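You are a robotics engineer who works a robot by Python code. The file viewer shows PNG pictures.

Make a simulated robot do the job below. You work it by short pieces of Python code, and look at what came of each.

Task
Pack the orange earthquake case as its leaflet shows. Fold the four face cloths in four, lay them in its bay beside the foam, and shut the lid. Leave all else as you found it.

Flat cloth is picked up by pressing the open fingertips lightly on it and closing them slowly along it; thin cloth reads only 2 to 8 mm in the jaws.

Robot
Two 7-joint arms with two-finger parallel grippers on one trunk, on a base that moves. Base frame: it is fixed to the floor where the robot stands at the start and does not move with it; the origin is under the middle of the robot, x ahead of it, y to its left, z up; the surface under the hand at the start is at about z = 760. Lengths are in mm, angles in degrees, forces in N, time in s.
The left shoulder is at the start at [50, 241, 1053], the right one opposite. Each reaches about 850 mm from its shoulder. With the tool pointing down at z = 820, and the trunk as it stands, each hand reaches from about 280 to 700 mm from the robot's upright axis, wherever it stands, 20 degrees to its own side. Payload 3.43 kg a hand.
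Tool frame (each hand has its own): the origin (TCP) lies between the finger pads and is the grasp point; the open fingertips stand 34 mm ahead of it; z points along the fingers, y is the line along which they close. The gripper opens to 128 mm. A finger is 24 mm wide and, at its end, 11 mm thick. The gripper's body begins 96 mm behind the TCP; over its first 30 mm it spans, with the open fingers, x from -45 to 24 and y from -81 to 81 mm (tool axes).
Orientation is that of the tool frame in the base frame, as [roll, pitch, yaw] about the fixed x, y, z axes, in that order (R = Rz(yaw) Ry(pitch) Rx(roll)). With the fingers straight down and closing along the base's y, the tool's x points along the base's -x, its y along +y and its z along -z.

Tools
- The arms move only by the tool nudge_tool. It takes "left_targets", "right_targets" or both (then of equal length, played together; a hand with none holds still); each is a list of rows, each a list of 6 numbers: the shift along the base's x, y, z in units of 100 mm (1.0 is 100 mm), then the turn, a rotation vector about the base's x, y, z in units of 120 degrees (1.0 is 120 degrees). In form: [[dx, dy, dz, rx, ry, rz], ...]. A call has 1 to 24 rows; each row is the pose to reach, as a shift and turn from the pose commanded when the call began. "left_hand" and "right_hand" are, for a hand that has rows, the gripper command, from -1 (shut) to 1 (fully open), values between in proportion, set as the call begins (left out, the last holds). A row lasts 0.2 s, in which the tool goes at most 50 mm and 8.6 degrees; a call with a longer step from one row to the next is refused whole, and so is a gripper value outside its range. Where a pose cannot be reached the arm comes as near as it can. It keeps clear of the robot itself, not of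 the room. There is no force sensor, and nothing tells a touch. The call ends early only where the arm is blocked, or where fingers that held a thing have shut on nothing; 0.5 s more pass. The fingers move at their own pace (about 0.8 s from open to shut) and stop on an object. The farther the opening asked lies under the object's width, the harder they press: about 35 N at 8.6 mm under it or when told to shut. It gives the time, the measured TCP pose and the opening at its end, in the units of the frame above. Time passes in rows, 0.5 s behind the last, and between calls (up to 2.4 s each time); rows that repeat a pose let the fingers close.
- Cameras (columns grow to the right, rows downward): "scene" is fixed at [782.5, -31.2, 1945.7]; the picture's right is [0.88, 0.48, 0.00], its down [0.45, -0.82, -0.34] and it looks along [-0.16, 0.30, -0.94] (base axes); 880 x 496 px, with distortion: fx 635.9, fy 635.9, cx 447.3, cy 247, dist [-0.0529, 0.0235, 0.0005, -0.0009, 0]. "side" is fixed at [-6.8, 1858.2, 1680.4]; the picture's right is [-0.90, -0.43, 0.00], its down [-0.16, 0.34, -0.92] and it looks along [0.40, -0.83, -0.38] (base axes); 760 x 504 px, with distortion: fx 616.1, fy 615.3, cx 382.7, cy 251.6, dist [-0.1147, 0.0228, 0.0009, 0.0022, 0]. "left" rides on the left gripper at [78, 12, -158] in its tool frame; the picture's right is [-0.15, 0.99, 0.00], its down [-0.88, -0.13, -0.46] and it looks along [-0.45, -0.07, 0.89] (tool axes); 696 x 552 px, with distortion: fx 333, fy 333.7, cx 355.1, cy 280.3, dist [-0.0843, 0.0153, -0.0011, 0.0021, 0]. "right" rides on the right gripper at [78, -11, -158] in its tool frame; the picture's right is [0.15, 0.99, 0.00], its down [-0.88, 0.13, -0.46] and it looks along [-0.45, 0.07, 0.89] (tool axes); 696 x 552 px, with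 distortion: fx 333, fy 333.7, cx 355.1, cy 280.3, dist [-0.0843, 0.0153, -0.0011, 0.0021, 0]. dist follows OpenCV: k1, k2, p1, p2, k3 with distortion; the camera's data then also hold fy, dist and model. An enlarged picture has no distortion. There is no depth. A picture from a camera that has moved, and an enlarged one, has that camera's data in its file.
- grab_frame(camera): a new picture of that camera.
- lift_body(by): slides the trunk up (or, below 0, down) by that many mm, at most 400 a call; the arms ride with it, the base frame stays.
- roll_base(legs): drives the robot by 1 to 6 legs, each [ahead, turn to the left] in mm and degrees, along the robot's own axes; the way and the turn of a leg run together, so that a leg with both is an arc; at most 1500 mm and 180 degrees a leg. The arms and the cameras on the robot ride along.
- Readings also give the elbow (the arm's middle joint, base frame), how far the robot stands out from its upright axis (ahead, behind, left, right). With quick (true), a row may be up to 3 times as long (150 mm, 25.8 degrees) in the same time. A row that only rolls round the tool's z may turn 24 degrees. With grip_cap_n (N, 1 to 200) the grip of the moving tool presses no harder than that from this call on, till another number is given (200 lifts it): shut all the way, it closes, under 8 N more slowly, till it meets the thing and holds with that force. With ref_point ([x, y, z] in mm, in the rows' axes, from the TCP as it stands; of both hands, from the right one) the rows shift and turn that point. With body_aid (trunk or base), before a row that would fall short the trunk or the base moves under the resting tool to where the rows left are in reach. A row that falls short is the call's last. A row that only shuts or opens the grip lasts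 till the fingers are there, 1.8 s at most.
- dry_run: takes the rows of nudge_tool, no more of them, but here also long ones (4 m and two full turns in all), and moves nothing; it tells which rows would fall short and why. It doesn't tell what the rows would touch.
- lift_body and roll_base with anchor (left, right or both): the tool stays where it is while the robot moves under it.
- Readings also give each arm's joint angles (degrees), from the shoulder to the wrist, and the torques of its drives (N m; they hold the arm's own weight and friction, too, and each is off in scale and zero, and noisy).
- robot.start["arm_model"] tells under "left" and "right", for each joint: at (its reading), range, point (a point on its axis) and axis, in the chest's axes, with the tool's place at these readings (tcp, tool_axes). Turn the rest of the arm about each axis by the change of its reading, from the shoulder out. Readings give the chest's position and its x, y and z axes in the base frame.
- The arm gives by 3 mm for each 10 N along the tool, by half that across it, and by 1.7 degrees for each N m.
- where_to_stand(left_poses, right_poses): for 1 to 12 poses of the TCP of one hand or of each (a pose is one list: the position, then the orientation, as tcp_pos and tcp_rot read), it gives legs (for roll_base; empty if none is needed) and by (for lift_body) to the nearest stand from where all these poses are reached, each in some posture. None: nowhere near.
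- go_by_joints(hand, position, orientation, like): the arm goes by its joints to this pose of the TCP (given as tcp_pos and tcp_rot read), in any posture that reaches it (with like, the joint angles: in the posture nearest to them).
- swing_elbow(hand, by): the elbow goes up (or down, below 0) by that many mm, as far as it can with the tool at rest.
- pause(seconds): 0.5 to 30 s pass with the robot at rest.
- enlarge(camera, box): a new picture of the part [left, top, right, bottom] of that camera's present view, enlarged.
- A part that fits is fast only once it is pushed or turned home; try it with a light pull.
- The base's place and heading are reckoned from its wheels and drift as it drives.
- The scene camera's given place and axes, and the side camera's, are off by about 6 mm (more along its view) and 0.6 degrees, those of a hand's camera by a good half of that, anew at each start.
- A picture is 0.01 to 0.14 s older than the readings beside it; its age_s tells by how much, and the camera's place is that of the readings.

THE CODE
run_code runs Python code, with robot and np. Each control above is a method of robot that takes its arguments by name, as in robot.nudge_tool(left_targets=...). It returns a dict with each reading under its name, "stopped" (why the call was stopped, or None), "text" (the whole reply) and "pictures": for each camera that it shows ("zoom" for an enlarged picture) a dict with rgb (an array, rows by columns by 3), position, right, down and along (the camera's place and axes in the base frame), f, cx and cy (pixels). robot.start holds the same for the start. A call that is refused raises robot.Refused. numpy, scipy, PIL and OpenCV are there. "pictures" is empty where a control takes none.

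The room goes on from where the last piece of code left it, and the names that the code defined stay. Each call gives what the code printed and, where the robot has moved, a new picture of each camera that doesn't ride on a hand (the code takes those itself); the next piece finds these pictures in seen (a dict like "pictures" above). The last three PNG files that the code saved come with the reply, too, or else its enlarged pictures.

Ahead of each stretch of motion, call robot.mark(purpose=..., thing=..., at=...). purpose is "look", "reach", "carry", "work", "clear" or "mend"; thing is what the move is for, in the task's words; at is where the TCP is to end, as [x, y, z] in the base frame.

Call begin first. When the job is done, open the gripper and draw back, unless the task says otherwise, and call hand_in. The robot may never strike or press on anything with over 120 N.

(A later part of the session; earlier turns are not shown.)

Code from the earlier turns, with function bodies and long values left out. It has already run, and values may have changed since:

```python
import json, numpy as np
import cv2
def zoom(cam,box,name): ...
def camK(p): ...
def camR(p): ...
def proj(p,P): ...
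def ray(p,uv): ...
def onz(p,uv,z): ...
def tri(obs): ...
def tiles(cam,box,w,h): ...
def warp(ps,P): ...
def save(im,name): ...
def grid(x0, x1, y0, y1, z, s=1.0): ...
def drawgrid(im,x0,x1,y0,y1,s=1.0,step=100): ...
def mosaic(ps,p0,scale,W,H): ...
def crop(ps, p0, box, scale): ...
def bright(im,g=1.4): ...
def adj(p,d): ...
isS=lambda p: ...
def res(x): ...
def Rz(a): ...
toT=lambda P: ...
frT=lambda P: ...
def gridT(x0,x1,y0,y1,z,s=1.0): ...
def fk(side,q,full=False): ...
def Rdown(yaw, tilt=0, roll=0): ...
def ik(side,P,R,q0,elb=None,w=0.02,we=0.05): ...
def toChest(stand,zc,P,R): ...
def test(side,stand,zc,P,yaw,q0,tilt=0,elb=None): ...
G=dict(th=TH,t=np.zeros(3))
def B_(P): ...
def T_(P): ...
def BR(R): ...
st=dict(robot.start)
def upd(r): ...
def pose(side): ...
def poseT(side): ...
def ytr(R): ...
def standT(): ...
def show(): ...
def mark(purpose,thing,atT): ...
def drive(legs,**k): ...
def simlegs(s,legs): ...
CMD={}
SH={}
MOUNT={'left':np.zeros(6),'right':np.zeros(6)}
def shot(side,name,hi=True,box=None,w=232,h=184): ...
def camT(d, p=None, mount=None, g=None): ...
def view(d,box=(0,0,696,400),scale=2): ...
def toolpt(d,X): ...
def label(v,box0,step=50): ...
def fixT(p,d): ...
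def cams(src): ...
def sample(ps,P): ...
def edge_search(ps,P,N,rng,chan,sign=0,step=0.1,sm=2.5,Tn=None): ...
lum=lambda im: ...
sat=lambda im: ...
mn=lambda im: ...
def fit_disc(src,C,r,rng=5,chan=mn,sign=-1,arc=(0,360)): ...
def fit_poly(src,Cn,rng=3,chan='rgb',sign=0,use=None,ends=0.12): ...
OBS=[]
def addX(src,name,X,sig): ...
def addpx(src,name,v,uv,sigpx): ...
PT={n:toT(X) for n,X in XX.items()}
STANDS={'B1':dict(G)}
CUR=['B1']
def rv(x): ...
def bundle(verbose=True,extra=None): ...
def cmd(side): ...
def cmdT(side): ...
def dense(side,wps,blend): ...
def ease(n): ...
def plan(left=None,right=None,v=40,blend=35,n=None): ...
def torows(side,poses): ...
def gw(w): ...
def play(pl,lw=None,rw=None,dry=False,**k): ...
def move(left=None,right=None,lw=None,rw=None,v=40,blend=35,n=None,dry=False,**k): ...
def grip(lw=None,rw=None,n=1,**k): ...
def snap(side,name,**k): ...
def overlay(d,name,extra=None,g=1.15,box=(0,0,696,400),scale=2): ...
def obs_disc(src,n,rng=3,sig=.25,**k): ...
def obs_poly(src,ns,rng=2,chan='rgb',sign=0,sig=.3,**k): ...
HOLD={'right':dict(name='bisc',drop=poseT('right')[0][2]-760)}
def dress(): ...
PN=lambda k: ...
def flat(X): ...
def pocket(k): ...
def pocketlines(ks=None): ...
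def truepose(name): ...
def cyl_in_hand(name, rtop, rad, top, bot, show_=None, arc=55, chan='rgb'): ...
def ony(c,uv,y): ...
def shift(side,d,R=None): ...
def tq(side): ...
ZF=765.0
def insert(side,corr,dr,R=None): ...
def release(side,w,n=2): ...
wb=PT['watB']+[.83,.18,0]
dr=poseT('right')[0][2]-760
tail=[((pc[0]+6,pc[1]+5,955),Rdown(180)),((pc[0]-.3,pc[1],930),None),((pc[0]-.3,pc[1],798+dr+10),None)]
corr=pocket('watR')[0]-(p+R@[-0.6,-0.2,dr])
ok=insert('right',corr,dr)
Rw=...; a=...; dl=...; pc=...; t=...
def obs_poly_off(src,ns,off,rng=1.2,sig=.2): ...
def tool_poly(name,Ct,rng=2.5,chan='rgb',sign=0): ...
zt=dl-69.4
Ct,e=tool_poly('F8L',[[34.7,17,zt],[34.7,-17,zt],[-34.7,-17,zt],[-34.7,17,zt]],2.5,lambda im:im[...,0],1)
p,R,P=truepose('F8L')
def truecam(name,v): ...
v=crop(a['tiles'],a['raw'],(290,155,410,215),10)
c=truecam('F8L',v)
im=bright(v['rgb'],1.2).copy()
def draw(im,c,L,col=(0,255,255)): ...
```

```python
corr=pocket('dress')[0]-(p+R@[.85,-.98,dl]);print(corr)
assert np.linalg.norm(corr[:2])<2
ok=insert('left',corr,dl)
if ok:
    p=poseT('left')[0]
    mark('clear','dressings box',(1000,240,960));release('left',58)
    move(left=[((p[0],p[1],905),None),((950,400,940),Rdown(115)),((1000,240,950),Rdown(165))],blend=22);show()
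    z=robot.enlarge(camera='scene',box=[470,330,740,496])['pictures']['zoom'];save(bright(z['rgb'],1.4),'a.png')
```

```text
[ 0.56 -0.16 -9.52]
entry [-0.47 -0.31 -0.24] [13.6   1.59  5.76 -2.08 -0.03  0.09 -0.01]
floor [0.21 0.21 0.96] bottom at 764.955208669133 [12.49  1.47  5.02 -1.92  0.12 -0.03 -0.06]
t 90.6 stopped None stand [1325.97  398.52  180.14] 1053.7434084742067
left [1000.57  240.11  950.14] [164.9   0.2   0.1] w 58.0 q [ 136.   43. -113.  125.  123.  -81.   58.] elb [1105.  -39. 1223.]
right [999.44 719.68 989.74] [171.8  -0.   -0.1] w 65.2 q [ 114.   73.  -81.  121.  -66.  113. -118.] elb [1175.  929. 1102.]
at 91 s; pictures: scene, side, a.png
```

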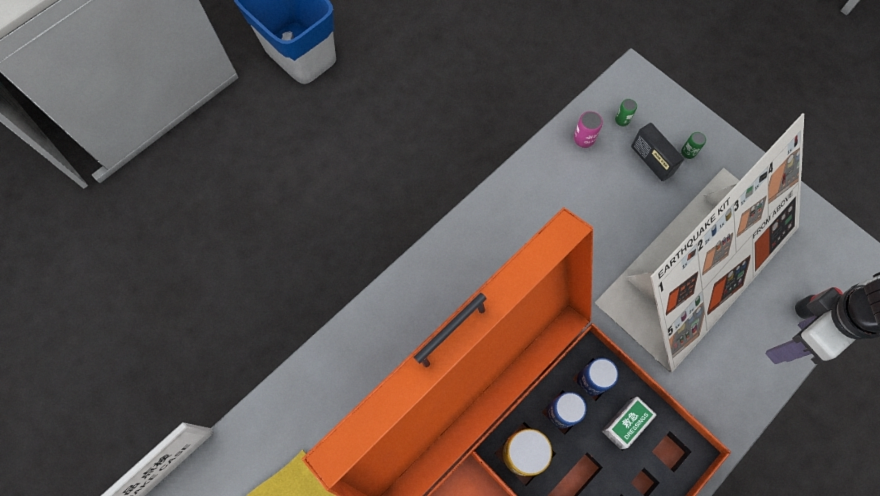

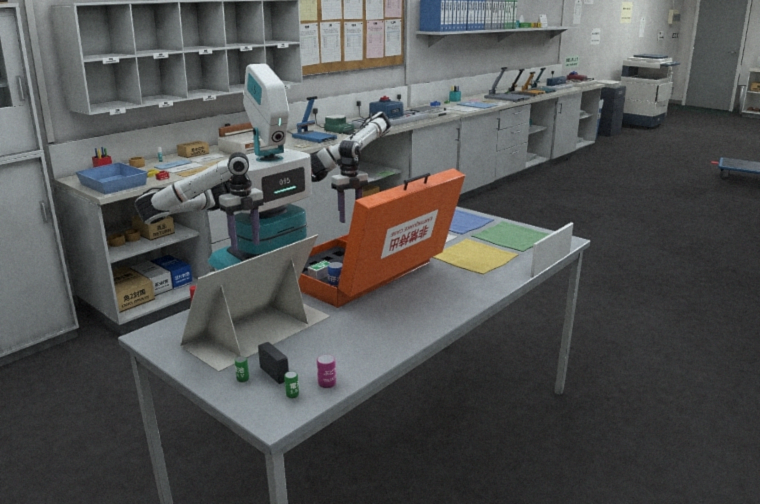

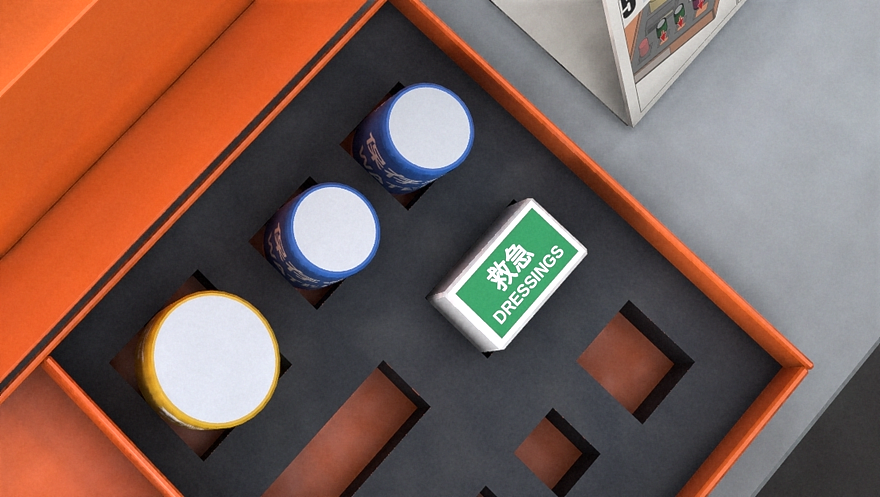

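```python
a=snap('left','F9L')
c0=np.array([pocket('batL')[0][0],300.3,798.3]);h=21.4
for n,d in zip(PN('ptorch'),[(-h,h),(h,h),(h,-h),(-h,-h)]): PT[n]=c0+[*d,0]
overlay(a,'a.png',pocketlines(['torch','batL','batR','gluc','radio']),1.3)
mark('reach','radio',(607,941,836))
upd(robot.lift_body(by=110));CMD.clear()
s0=standT()[0];legs=[[-280,90-s0[2]],[910,0],[628,90],[450,0],[173,90]]
print(simlegs(s0,legs))
r=drive(legs);show()
STANDS['E1']=dict(G);CUR[0]='E1'
a=snap('left','E1L');b=snap('right','E1R');overlay(a,'b.png');overlay(b,'c.png')
```

```text
[(1504, 221, np.float64(90.0)), (1504, 1131, np.float64(90.0)), (1104, 1530, np.float64(180.0)), (654, 1530, np.float64(180.0)), (544, 1420, np.float64(270.0))]
t 111.3 stopped None stand [ 546.9  1398.87  -91.43] 1162.7434084742067
left [ 696.18 1069.13 1059.54] [-106.7    0.1    0. ] w 58.0 q [ 136.   42. -113.  125.  123.  -81.   58.] elb [ 979. 1166. 1332.]
right [ 216.67 1080.87 1099.94] [-99.8  -0.1  -0.1] w 65.2 q [ 115.   73.  -82.  121.  -66.  113. -118.] elb [  12. 1263. 1213.]
at 111 s; pictures: scene, side, a.png, b.png, c.png
```

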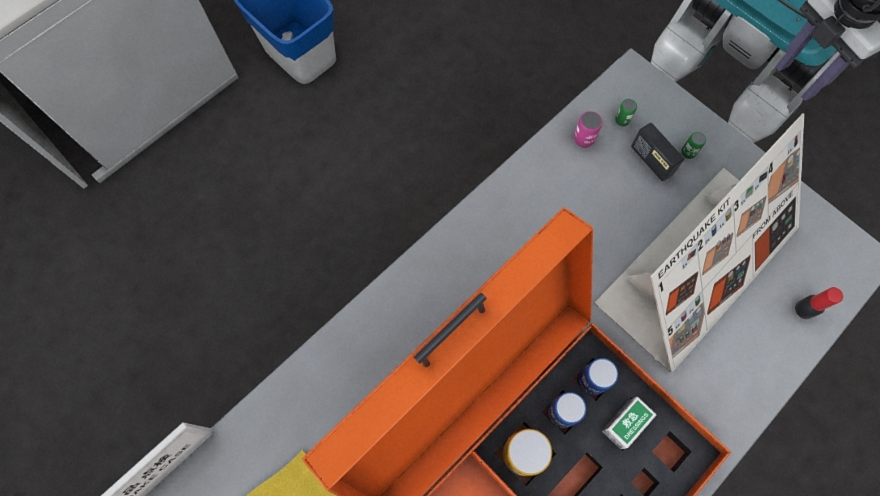

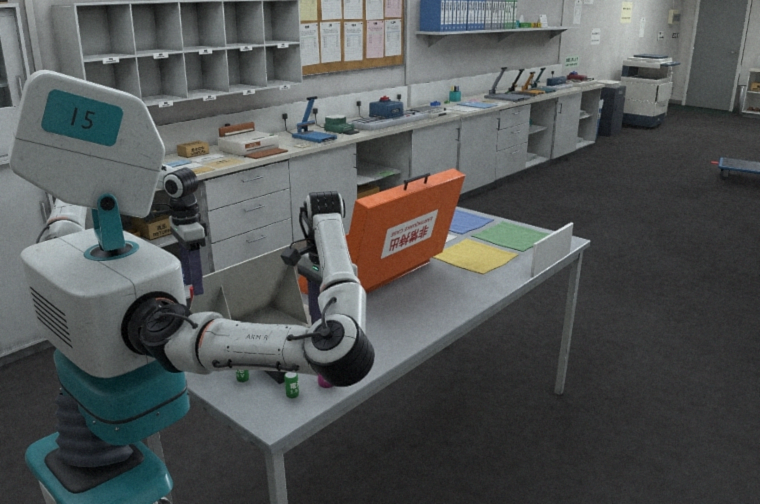

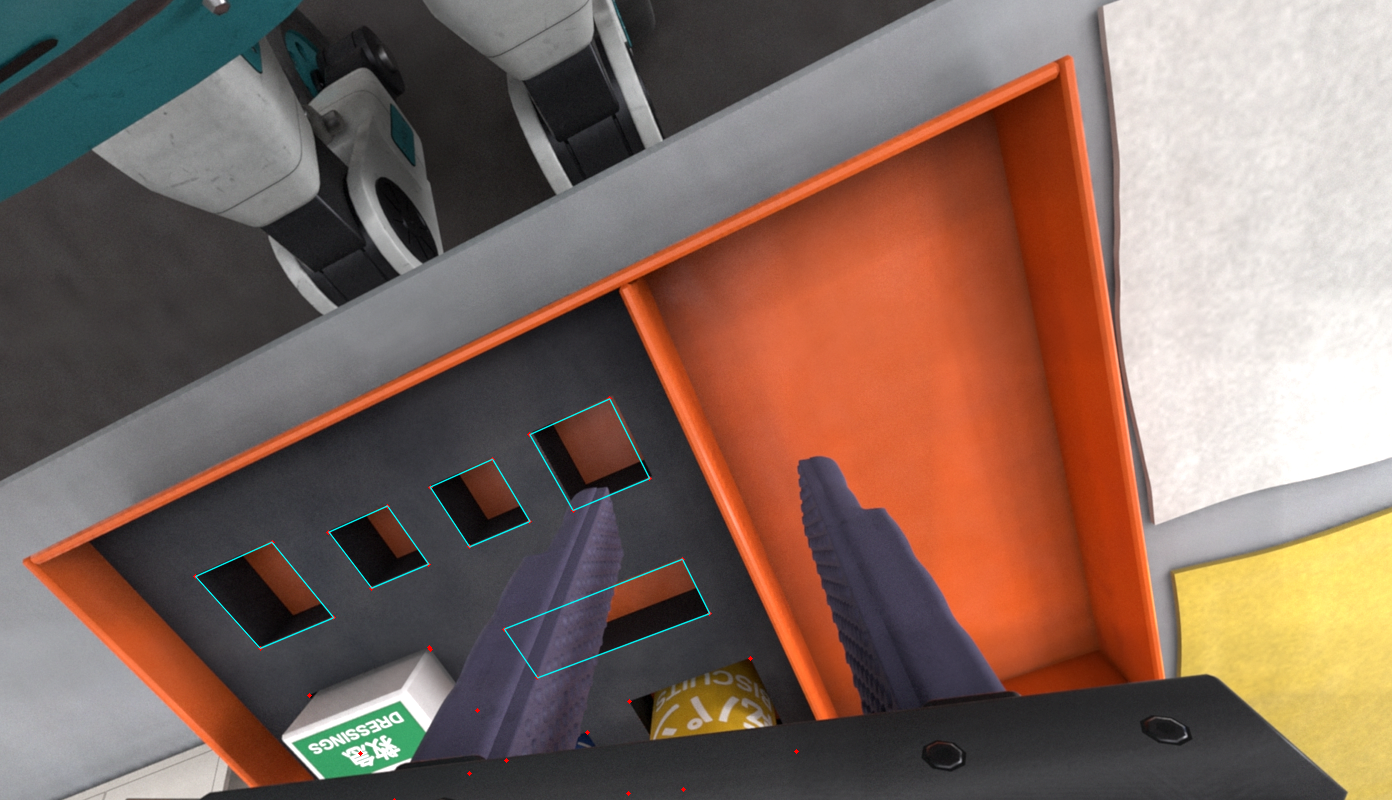

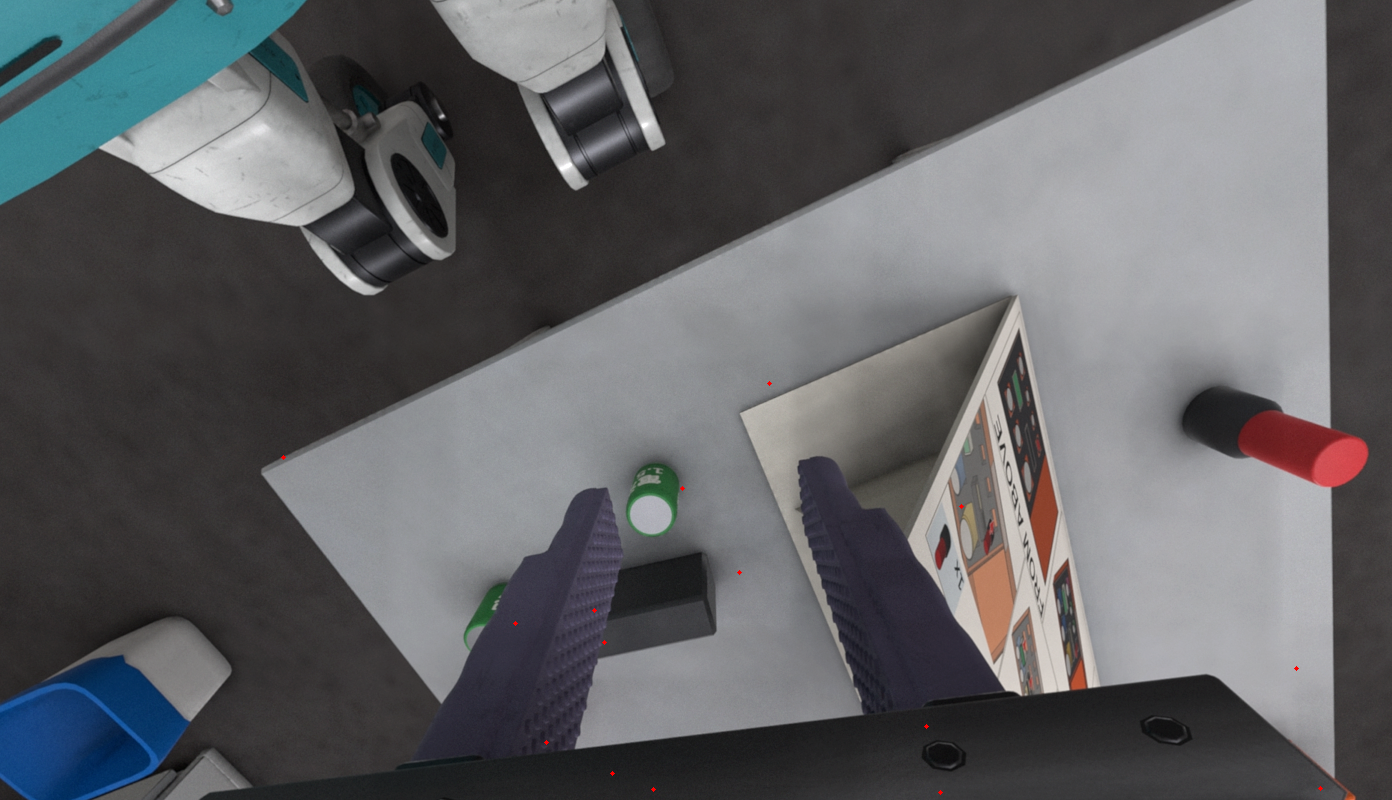

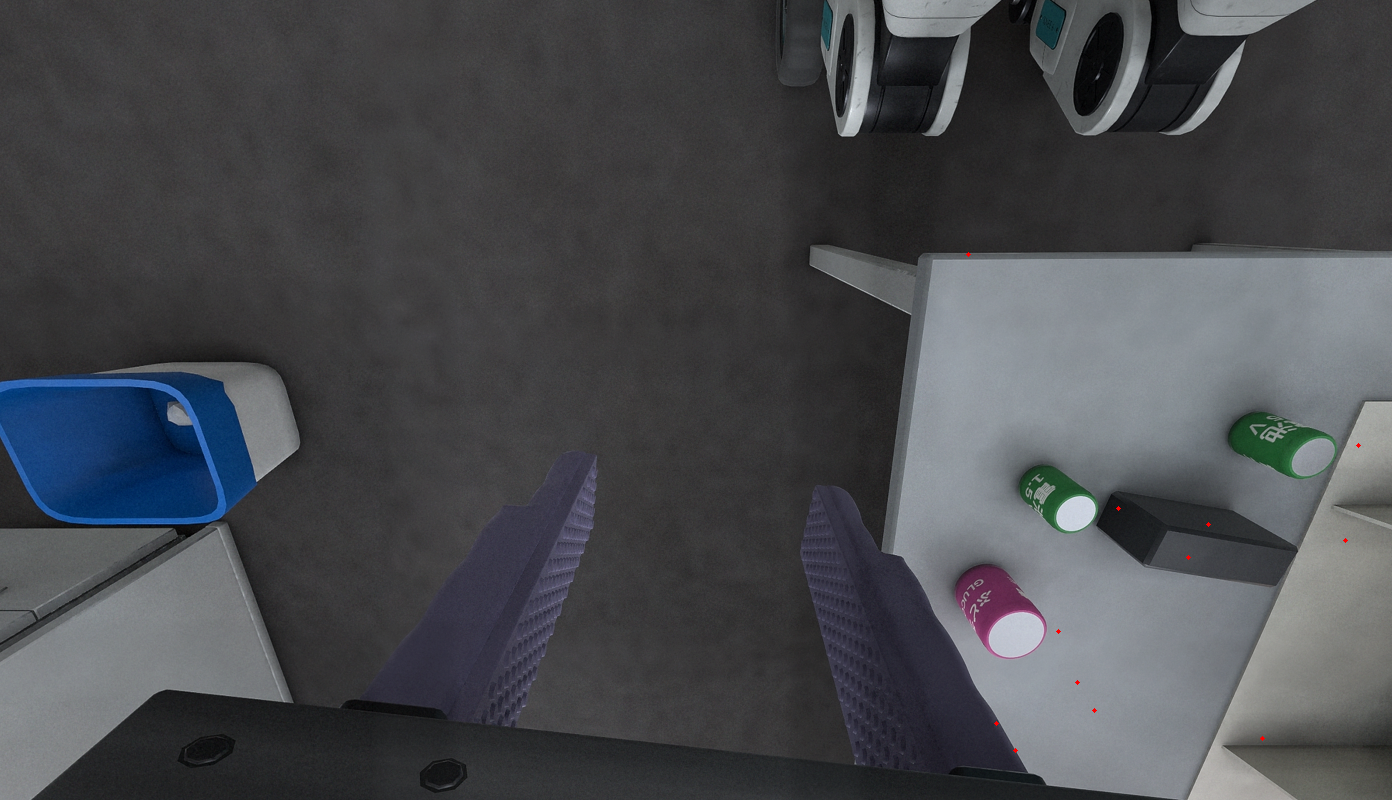

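```python
def locate(pairs,stand):
    # pairs: (shot name, pixel in its 'v' view, point name) -> planar correction of the stand
    A=np.array([onz(camT(SH[s],SH[s]['v']),uv,PT[n][2]) for s,uv,n in pairs])[:,:2];Bq=np.array([PT[n][:2] for s,uv,n in pairs])
    a0,b0=A.mean(0),Bq.mean(0);M=(A-a0).T@(Bq-b0);ang=np.arctan2(M[0,1]-M[1,0],M[0,0]+M[1,1]);R2=Rz(ang)[:2,:2]
    print('turn %.2f'%np.degrees(ang),'shift',b0-a0,'res',np.linalg.norm((A-a0)@R2.T+b0-Bq,axis=1))
    g=STANDS[stand];th=g['th']-ang;t=g['t']+Rz(g['th'])@[*a0,0]-Rz(th)@[*b0,0]
    STANDS[stand]=dict(th=th,t=t);G.update(th=th,t=t)
    for d in SH.values():
        if d.get('stand')==stand: d['G']=STANDS[stand]
locate([('E1L',(651,514),'bat2'),('E1L',(740,412),'leafBase'),('E1L',(1341,462),'torch'),('E1R',(1016,634),'gluc'),('E1R',(1075,513),'bat1'),('E1R',(1312,458),'bat2'),('E1R',(1364,401),'leafBase')],'E1')
for n in('gluc','bat1','bat2'): obs_disc('E1R',n)
obs_disc('E1L','bat2');addpx('E1L','leafBase',SH['E1L']['v'],(740,412),1.5);addpx('E1R','leafBase',SH['E1R']['v'],(1364,401),1.5);addpx('E1R','leafBaseL',SH['E1R']['v'],(1364,401),1.5);OBS.pop()
OBS[:]=[o for o in OBS if not o[1].startswith('ptorch')]
for k in['batL','batR','gluc']: obs_poly('F9L',PN('p'+k),1.2,sig=.25)
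C0=np.array([PT[n] for n in PN('ptorch')]);print(fit_poly('F9L',C0,1.5)[0])
bundle(False,flat);show()
# radio outline
def boxlines(c,yaw,L,W,z0,z1):
    R=Rz(np.radians(yaw));k=np.array([[1,1],[1,-1],[-1,-1],[-1,1],[1,1]])*[L/2,W/2]
    top=np.c_[k,[z1]*5]@R.T+[c[0],c[1],0];bot=np.c_[k,[z0]*5]@R.T+[c[0],c[1],0]
    return [top,bot]+[np.array([top[i],bot[i]]) for i in range(4)]
ims=[]
for src in('scene','B1L','B1R','E1R'):
    ps,c=cams(src);bb=(530,690,880,1000);im=bright(warp(ps,grid(*bb,830,.25)),2.2);ims.append(drawgrid(im,*bb,.25,20))
save(np.hstack(ims),'a.png')
```

```text
turn 1.62 shift [27.99  8.41] res [1.06 0.58 1.9  0.53 0.92 1.02 1.55]
E1R gluc [-0.34 -0.26  0.  ] r 20.46 e 0.02
E1R bat1 [-0.57 -0.36  0.  ] r 13.50 e 0.02
E1R bat2 [-0.59 -0.01  0.  ] r 13.50 e 0.03
E1L bat2 [ 0.5  -0.39  0.  ] r 13.57 e 0.02
F9L pbatL0 [[0.7, 0.1], [0.5, 0.2], [0.7, 0.1], [0.7, 0.2]] [0.03, 0.03, 0.04, 0.03]
F9L pbatR0 [[0.7, 0.3], [0.6, 0.1], [0.6, 0.1], [0.7, 0.4]] [0.05, 0.05, 0.04, 0.02]
F9L pgluc0 [[0.7, 0.3], [0.5, 0.1], [0.6, -0.0], [0.8, 0.5]] [0.04, 0.02, 0.06, 0.03]
[[ 983.41  320.07  798.3 ]
 [1026.41  319.92  798.3 ]
 [1026.71  277.07  798.3 ]
 [ 983.77  277.2   798.3 ]]
t 111.3 stopped None stand [ 563.84 1404.77  -89.93] 1162.8502623273132
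left [ 721.71 1079.05 1059.65] [-105.2    0.1    0. ] w 58.0 q [ 136.   42. -113.  125.  123.  -81.   58.] elb [1002. 1184. 1332.]
right [ 242.05 1078.23 1100.05] [-98.3  -0.1  -0.1] w 65.2 q [ 115.   73.  -82.  121.  -66.  113. -118.] elb [  33. 1254. 1213.]
at 111 s; pictures: a.png
```

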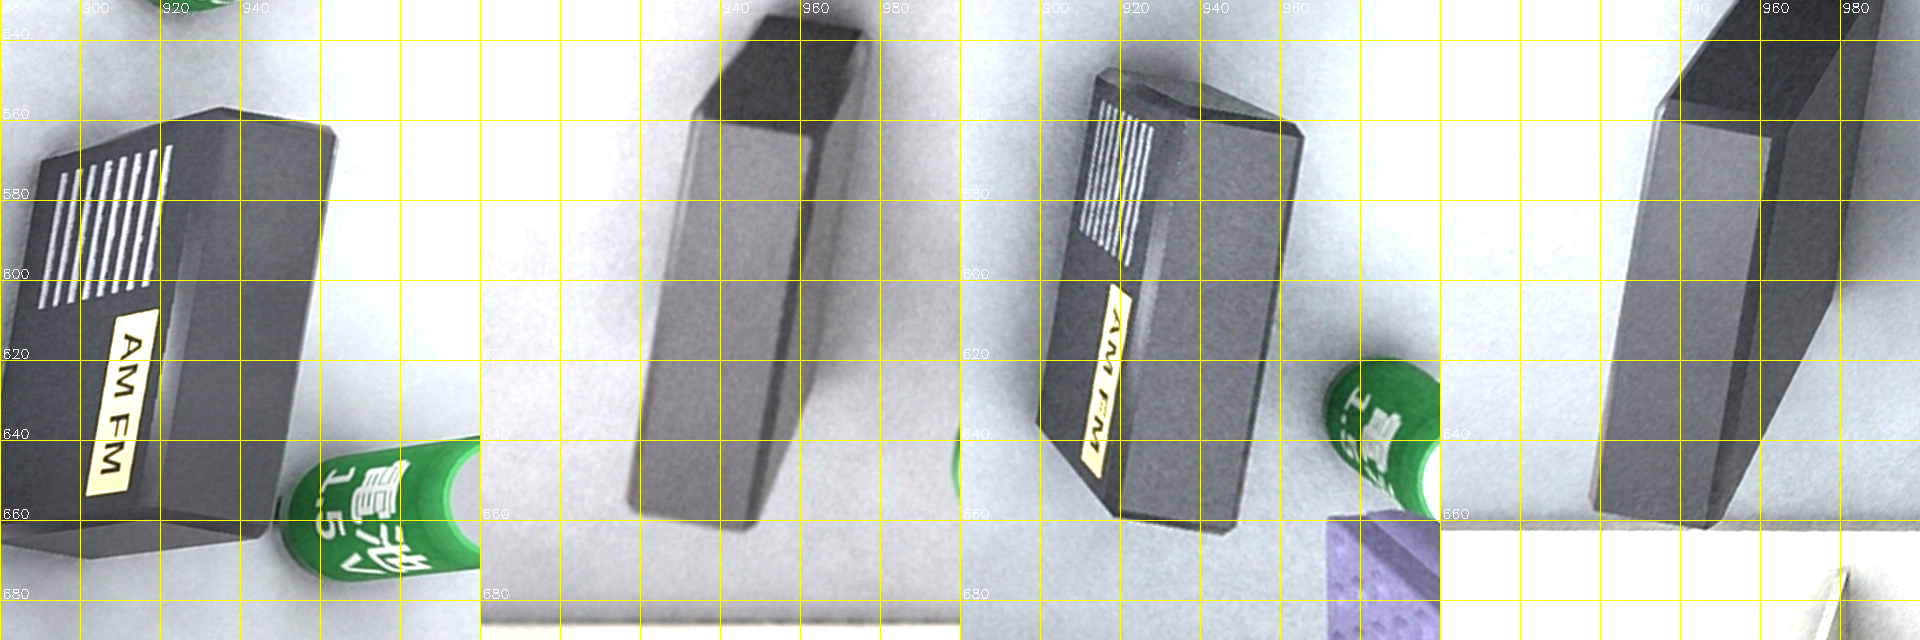

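```python
def rect(c,yaw,L,W,z):
    k=np.array([[-1,-1],[-1,1],[1,1],[1,-1]])*[L/2,W/2];return np.c_[k,[0]*4]@Rz(np.radians(yaw)).T+[c[0],c[1],z]
def rectpar(C):
    e=(C[2]-C[1])+(C[3]-C[0]);f=(C[1]-C[0])+(C[2]-C[3]);return C.mean(0),np.degrees(np.arctan2(e[1],e[0])),np.linalg.norm(e)/2,np.linalg.norm(f)/2
for src in('B1L','E1R','B1R'):
    C,e=fit_poly(src,rect((611,940.8),-9.5,99,28,830),1.2);print(src,rectpar(C),e)
rc=np.array([611,940.8]);ry=-9.5
Rw=[((540,965,1000),Rdown(ry-90)),((rc[0],rc[1],905),Rdown(ry-90))]
Lw=[((770,1120,1070),Rdown(-100))]
t=move(Lw,Rw,dry=True)
if 'every row' in t:
    mark('reach','radio',(rc[0],rc[1],836))
    move(Lw,Rw,rw=122);show()
    b=snap('right','E2R');overlay(b,'b.png',boxlines(rc,ry,105,34,760,830),1.6)
    C,e=fit_poly('E2R',rect(rc,ry,99,28,830),1.2);print(rectpar(C),e)
```

```text
B1L (array([611.31, 940.47, 830.  ]), np.float64(-10.106935643536273), np.float64(100.28151984442559), np.float64(28.09511151622985)) [0.04 0.08 0.06 0.13]
E1R (array([611.02, 940.37, 830.  ]), np.float64(-9.890497232572264), np.float64(99.40168601577017), np.float64(28.15760151407803)) [0.01 0.03 0.06 0.08]
B1R (array([610.72, 941.98, 830.  ]), np.float64(-9.92995772517745), np.float64(99.34902914592621), np.float64(28.14994589208572)) [0.02 0.03 0.06 0.1 ]
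dry 13 every row is in reach
t 114.2 stopped None stand [ 563.87 1404.68  -89.92] 1163.0502623273132
left [ 770.18 1119.94 1069.95] [-100.2    0.2   -0.1] w 58.0 q [ 143.   55. -113.  134.  125.  -87.   61.] elb [1050. 1232. 1310.]
right [611.12 940.68 904.65] [-99.4   0.1  -0.2] w 122.4 q [ 92.   2. -97.  76. -86.  84. -97.] elb [ 331. 1044. 1173.]
(array([610.83, 939.6 , 830.  ]), np.float64(-9.375920000170293), np.float64(101.40090765740455), np.float64(28.45287163928059)) [0.07 0.19 0.01 0.01]
at 114 s; pictures: scene, side, b.png
```

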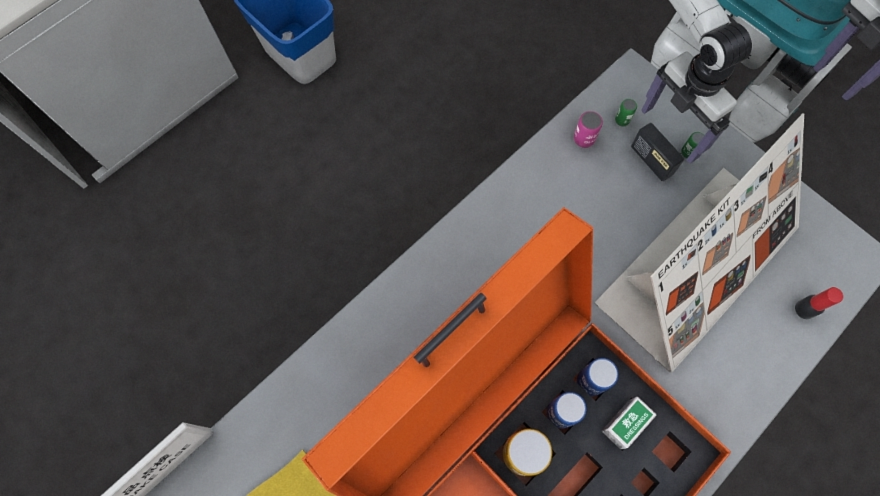

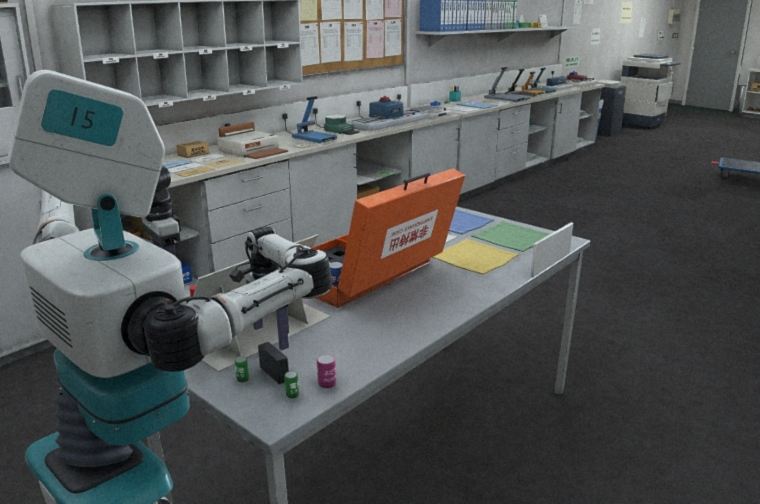

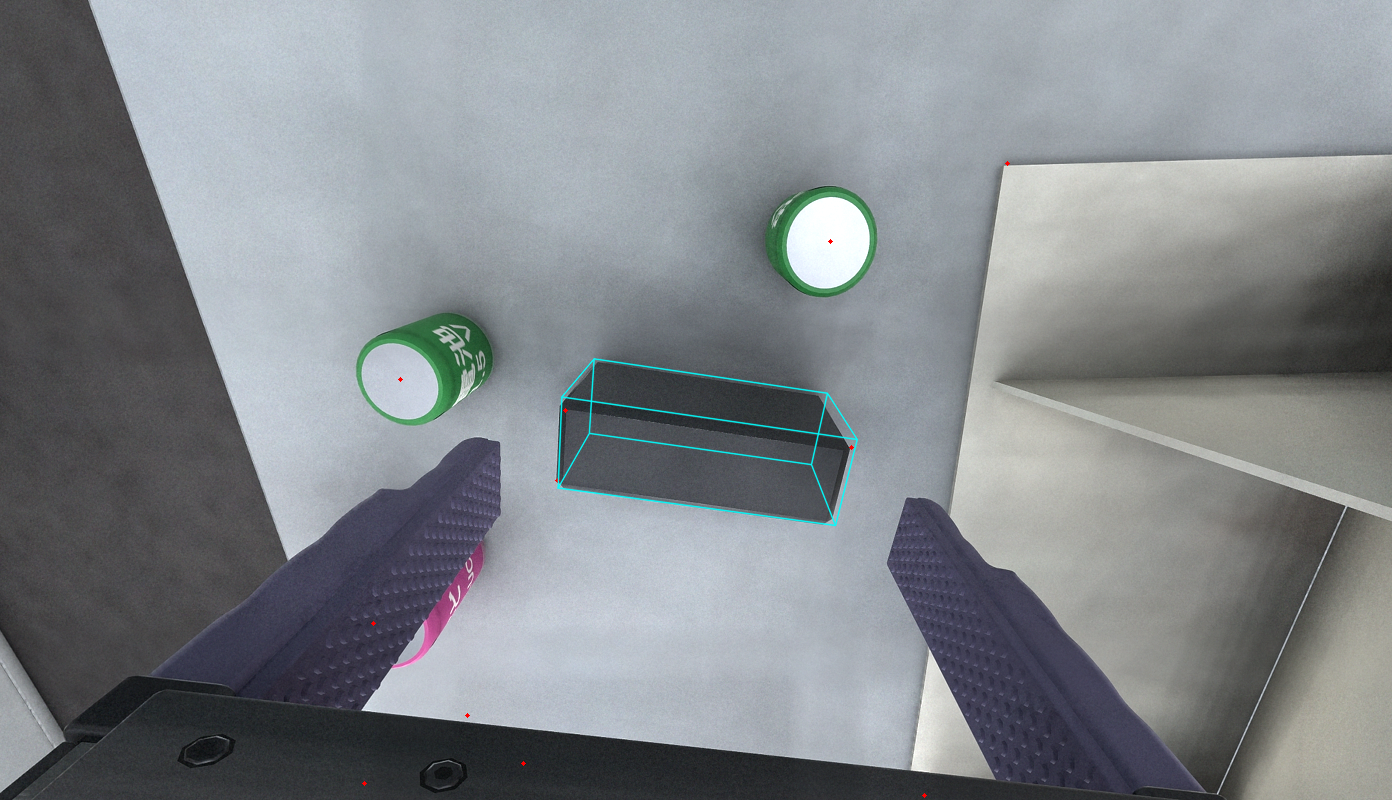

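```python
move(right=[((610.8,940.0,836),Rdown(-99.8))],v=30);grip(rw=0);print(st['right_grip_width'],poseT('right')[0])
dr=poseT('right')[0][2]-760;HOLD['right']=dict(name='radio',drop=dr)
assert 100<st['right_grip_width']<108
b=snap('right','E3R')
b1=PT['bat1']
mark('carry','radio',(300,1070,1000))
move(right=[((608,941,925),None)],n=3)
Rw=[((520,965,985),Rdown(-120)),((290,1070,1000),Rdown(-185))]
Lw=[((720,1115,1060),Rdown(-100)),((580,1050,980),Rdown(-105)),((b1[0]+3,b1[1]+3,925),Rdown(-108)),((b1[0],b1[1],895),None)]
pl=plan(Lw,Rw,blend=22);print(min(np.linalg.norm(l[0]-r[0]) for l,r in zip(pl['left'],pl['right'])))
t=play(pl,dry=True)
if 'every row' in t:
    mark('reach','battery',(b1[0],b1[1],835))
    play(pl);show()
    a=snap('left','E4L');overlay(a,'a.png');obs_disc('E4L','bat1');obs_disc('E4L','bat2')
    b=snap('right','E4R');overlay(b,'b.png',None,1.6)
```

```text
104.4 [611.   940.11 835.75]
172.75686561890558
dry 13 every row is in reach
t 120.7 stopped None stand [ 563.81 1404.55  -89.92] 1163.0502623273132
left [502.68 971.74 894.55] [-107.9   -0.1   -0. ] w 58.0 q [ 107.   -4. -117.   81.  113.  -66.   58.] elb [ 767. 1058. 1245.]
right [ 289.99 1070.04 1000.05] [175.2  -0.1  -0. ] w 104.4 q [110.  70. -96. 130. -76.  95. -25.] elb [  40. 1234. 1205.]
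E4L bat1 [ 0.03 -0.23  0.  ] r 13.53 e 0.01
E4L bat2 [-0.38 -0.08  0.  ] r 13.53 e 0.01
at 121 s; pictures: scene, side, a.png, b.png
```

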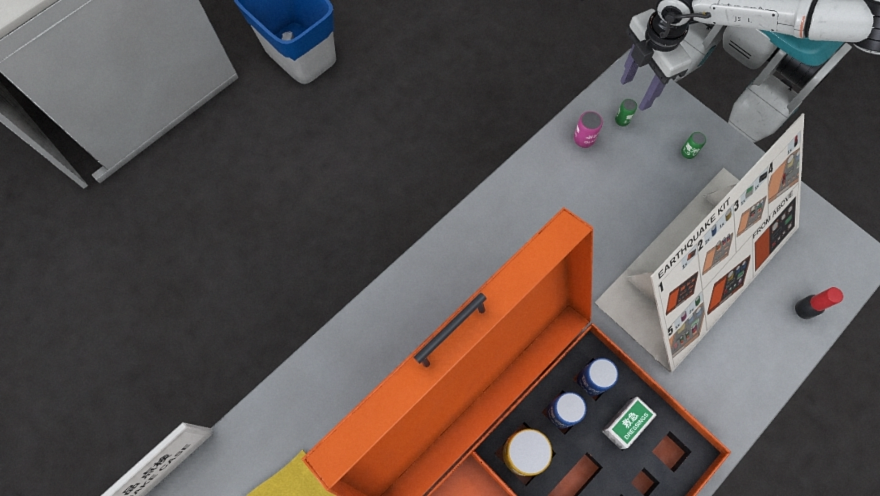

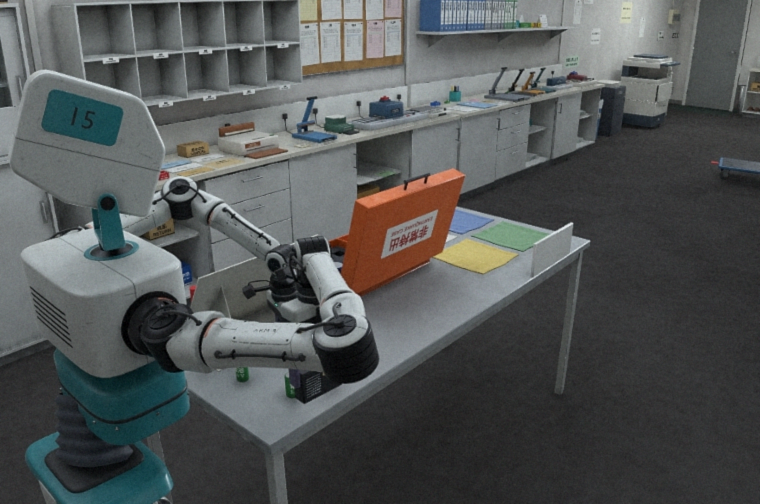

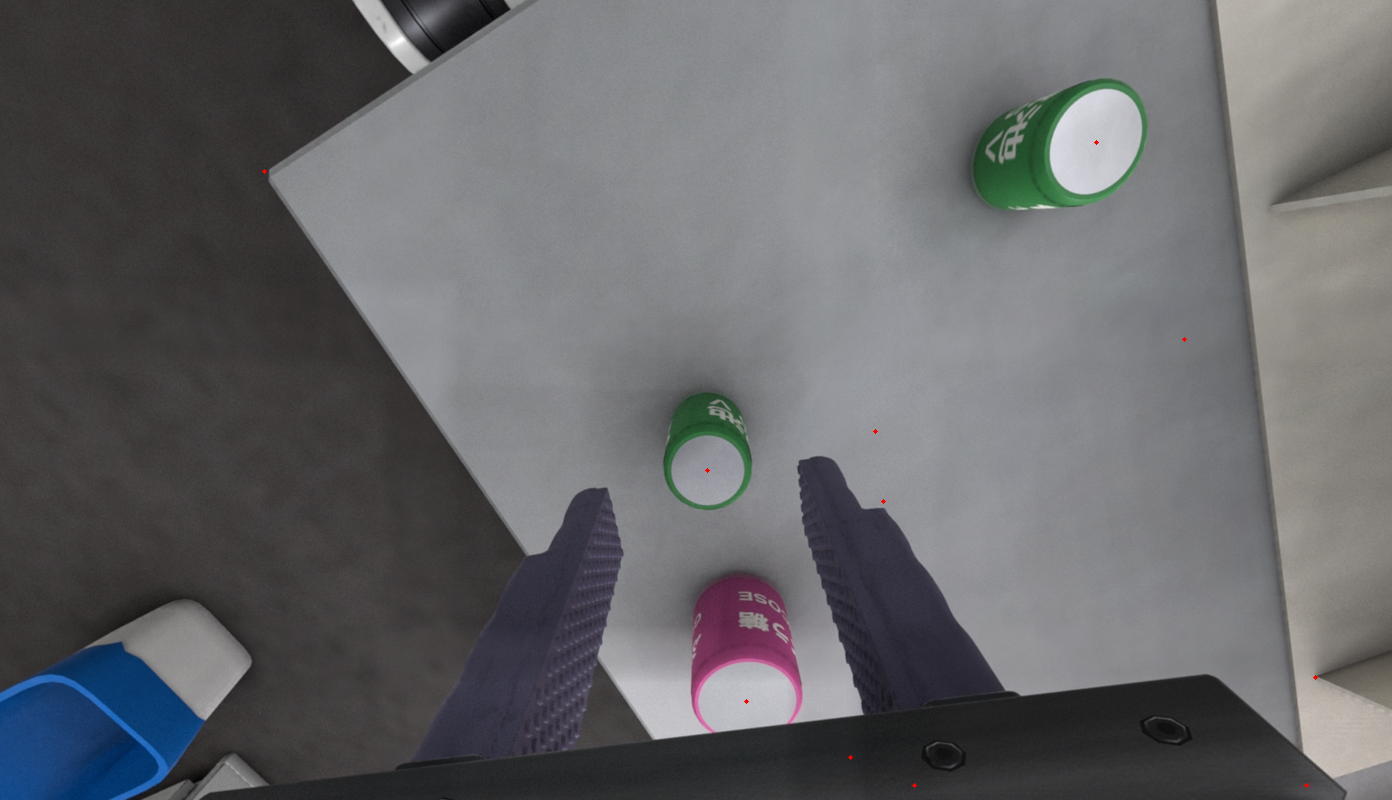

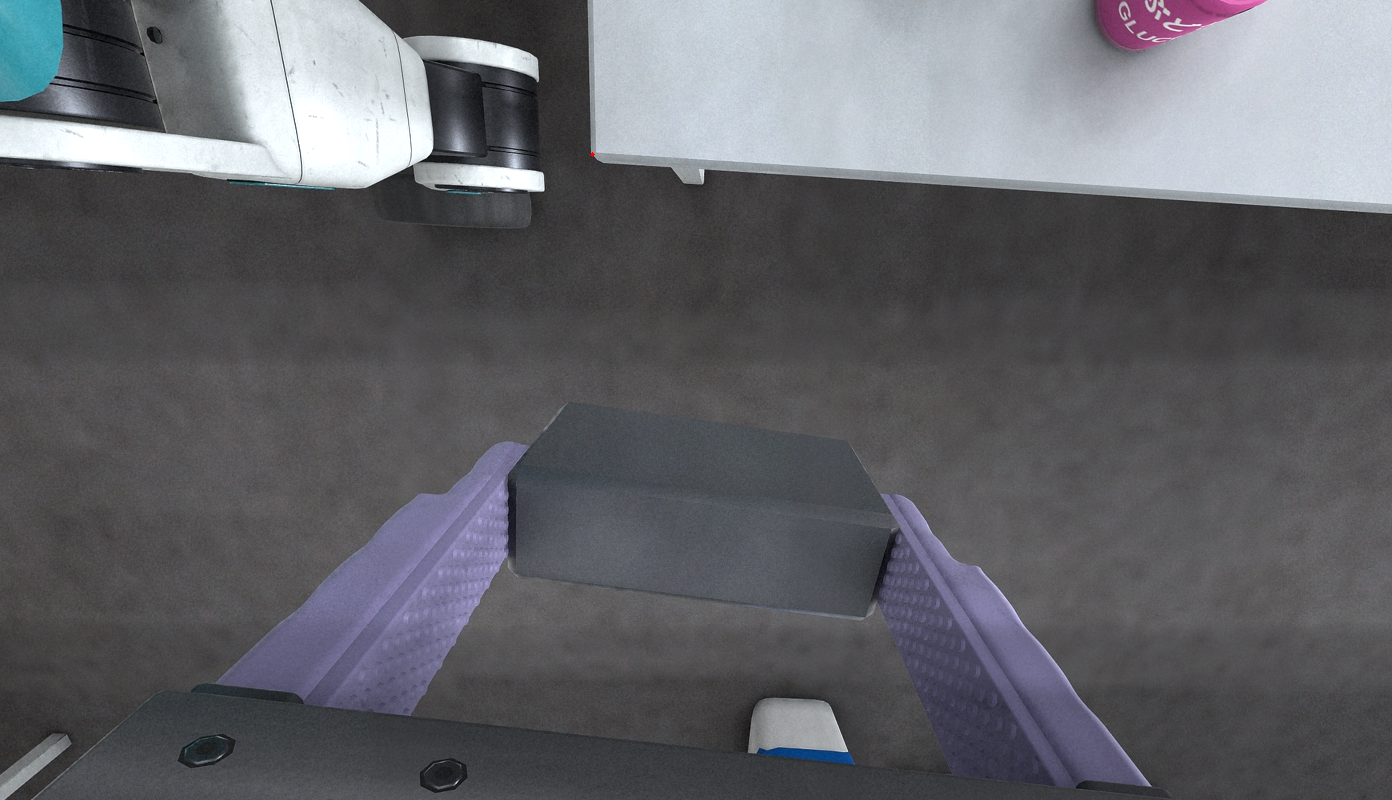

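```python
move(left=[((b1[0],b1[1]-.2,833),None)],v=30);grip(lw=0);print(st['left_grip_width'],poseT('left')[0])
dl=poseT('left')[0][2]-760;HOLD['left']=dict(name='bat1',drop=dl)
assert 29<st['left_grip_width']<36
mark('carry','radio and battery',(917,337,900))
move(left=[((b1[0]+2,b1[1]+2,900),None),((690,1095,1000),Rdown(-100))]);show()
s0=standT()[0];legs=[[-160*np.pi/2,-s0[2]],[680,0],[430*np.pi/2,-90],[555,0],[180*np.pi/2,-90]]
print(simlegs(s0,legs))
r=drive(legs);show()
STANDS['F2']=dict(G);CUR[0]='F2'
a=snap('left','G1L');b=snap('right','G1R');overlay(a,'a.png');overlay(b,'b.png',None,1.4)
```

```text
31.9 [502.87 971.17 832.75]
t 125.2 stopped None stand [ 563.72 1404.52  -89.92] 1162.5502623273132
left [ 689.97 1094.94 1000.15] [-100.2   -0.1   -0.1] w 31.9 q [ 133.   35. -118.  130.  118.  -68.   71.] elb [ 967. 1155. 1337.]
right [ 290.15 1069.88 1000.05] [175.2  -0.1  -0. ] w 104.4 q [110.  69. -96. 130. -76.  95. -25.] elb [  40. 1234. 1205.]
[(404, 1564, np.float64(-0.0)), (1084, 1564, np.float64(-0.0)), (1514, 1134, np.float64(-90.0)), (1514, 579, np.float64(-90.0)), (1334, 399, np.float64(-180.0))]
t 143.1 stopped None stand [1308.26  392.79  178.59] 1162.5502623273132
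left [995.09 275.14 999.85] [168.3  -0.1  -0.1] w 31.9 q [ 133.   34. -118.  130.  118.  -68.   71.] elb [1049.   -3. 1337.]
right [981.   674.93 999.45] [83.3 -0.1 -0. ] w 104.4 q [110.  70. -96. 130. -77.  95. -24.] elb [1152.  922. 1204.]
at 143 s; pictures: scene, side, a.png, b.png
```

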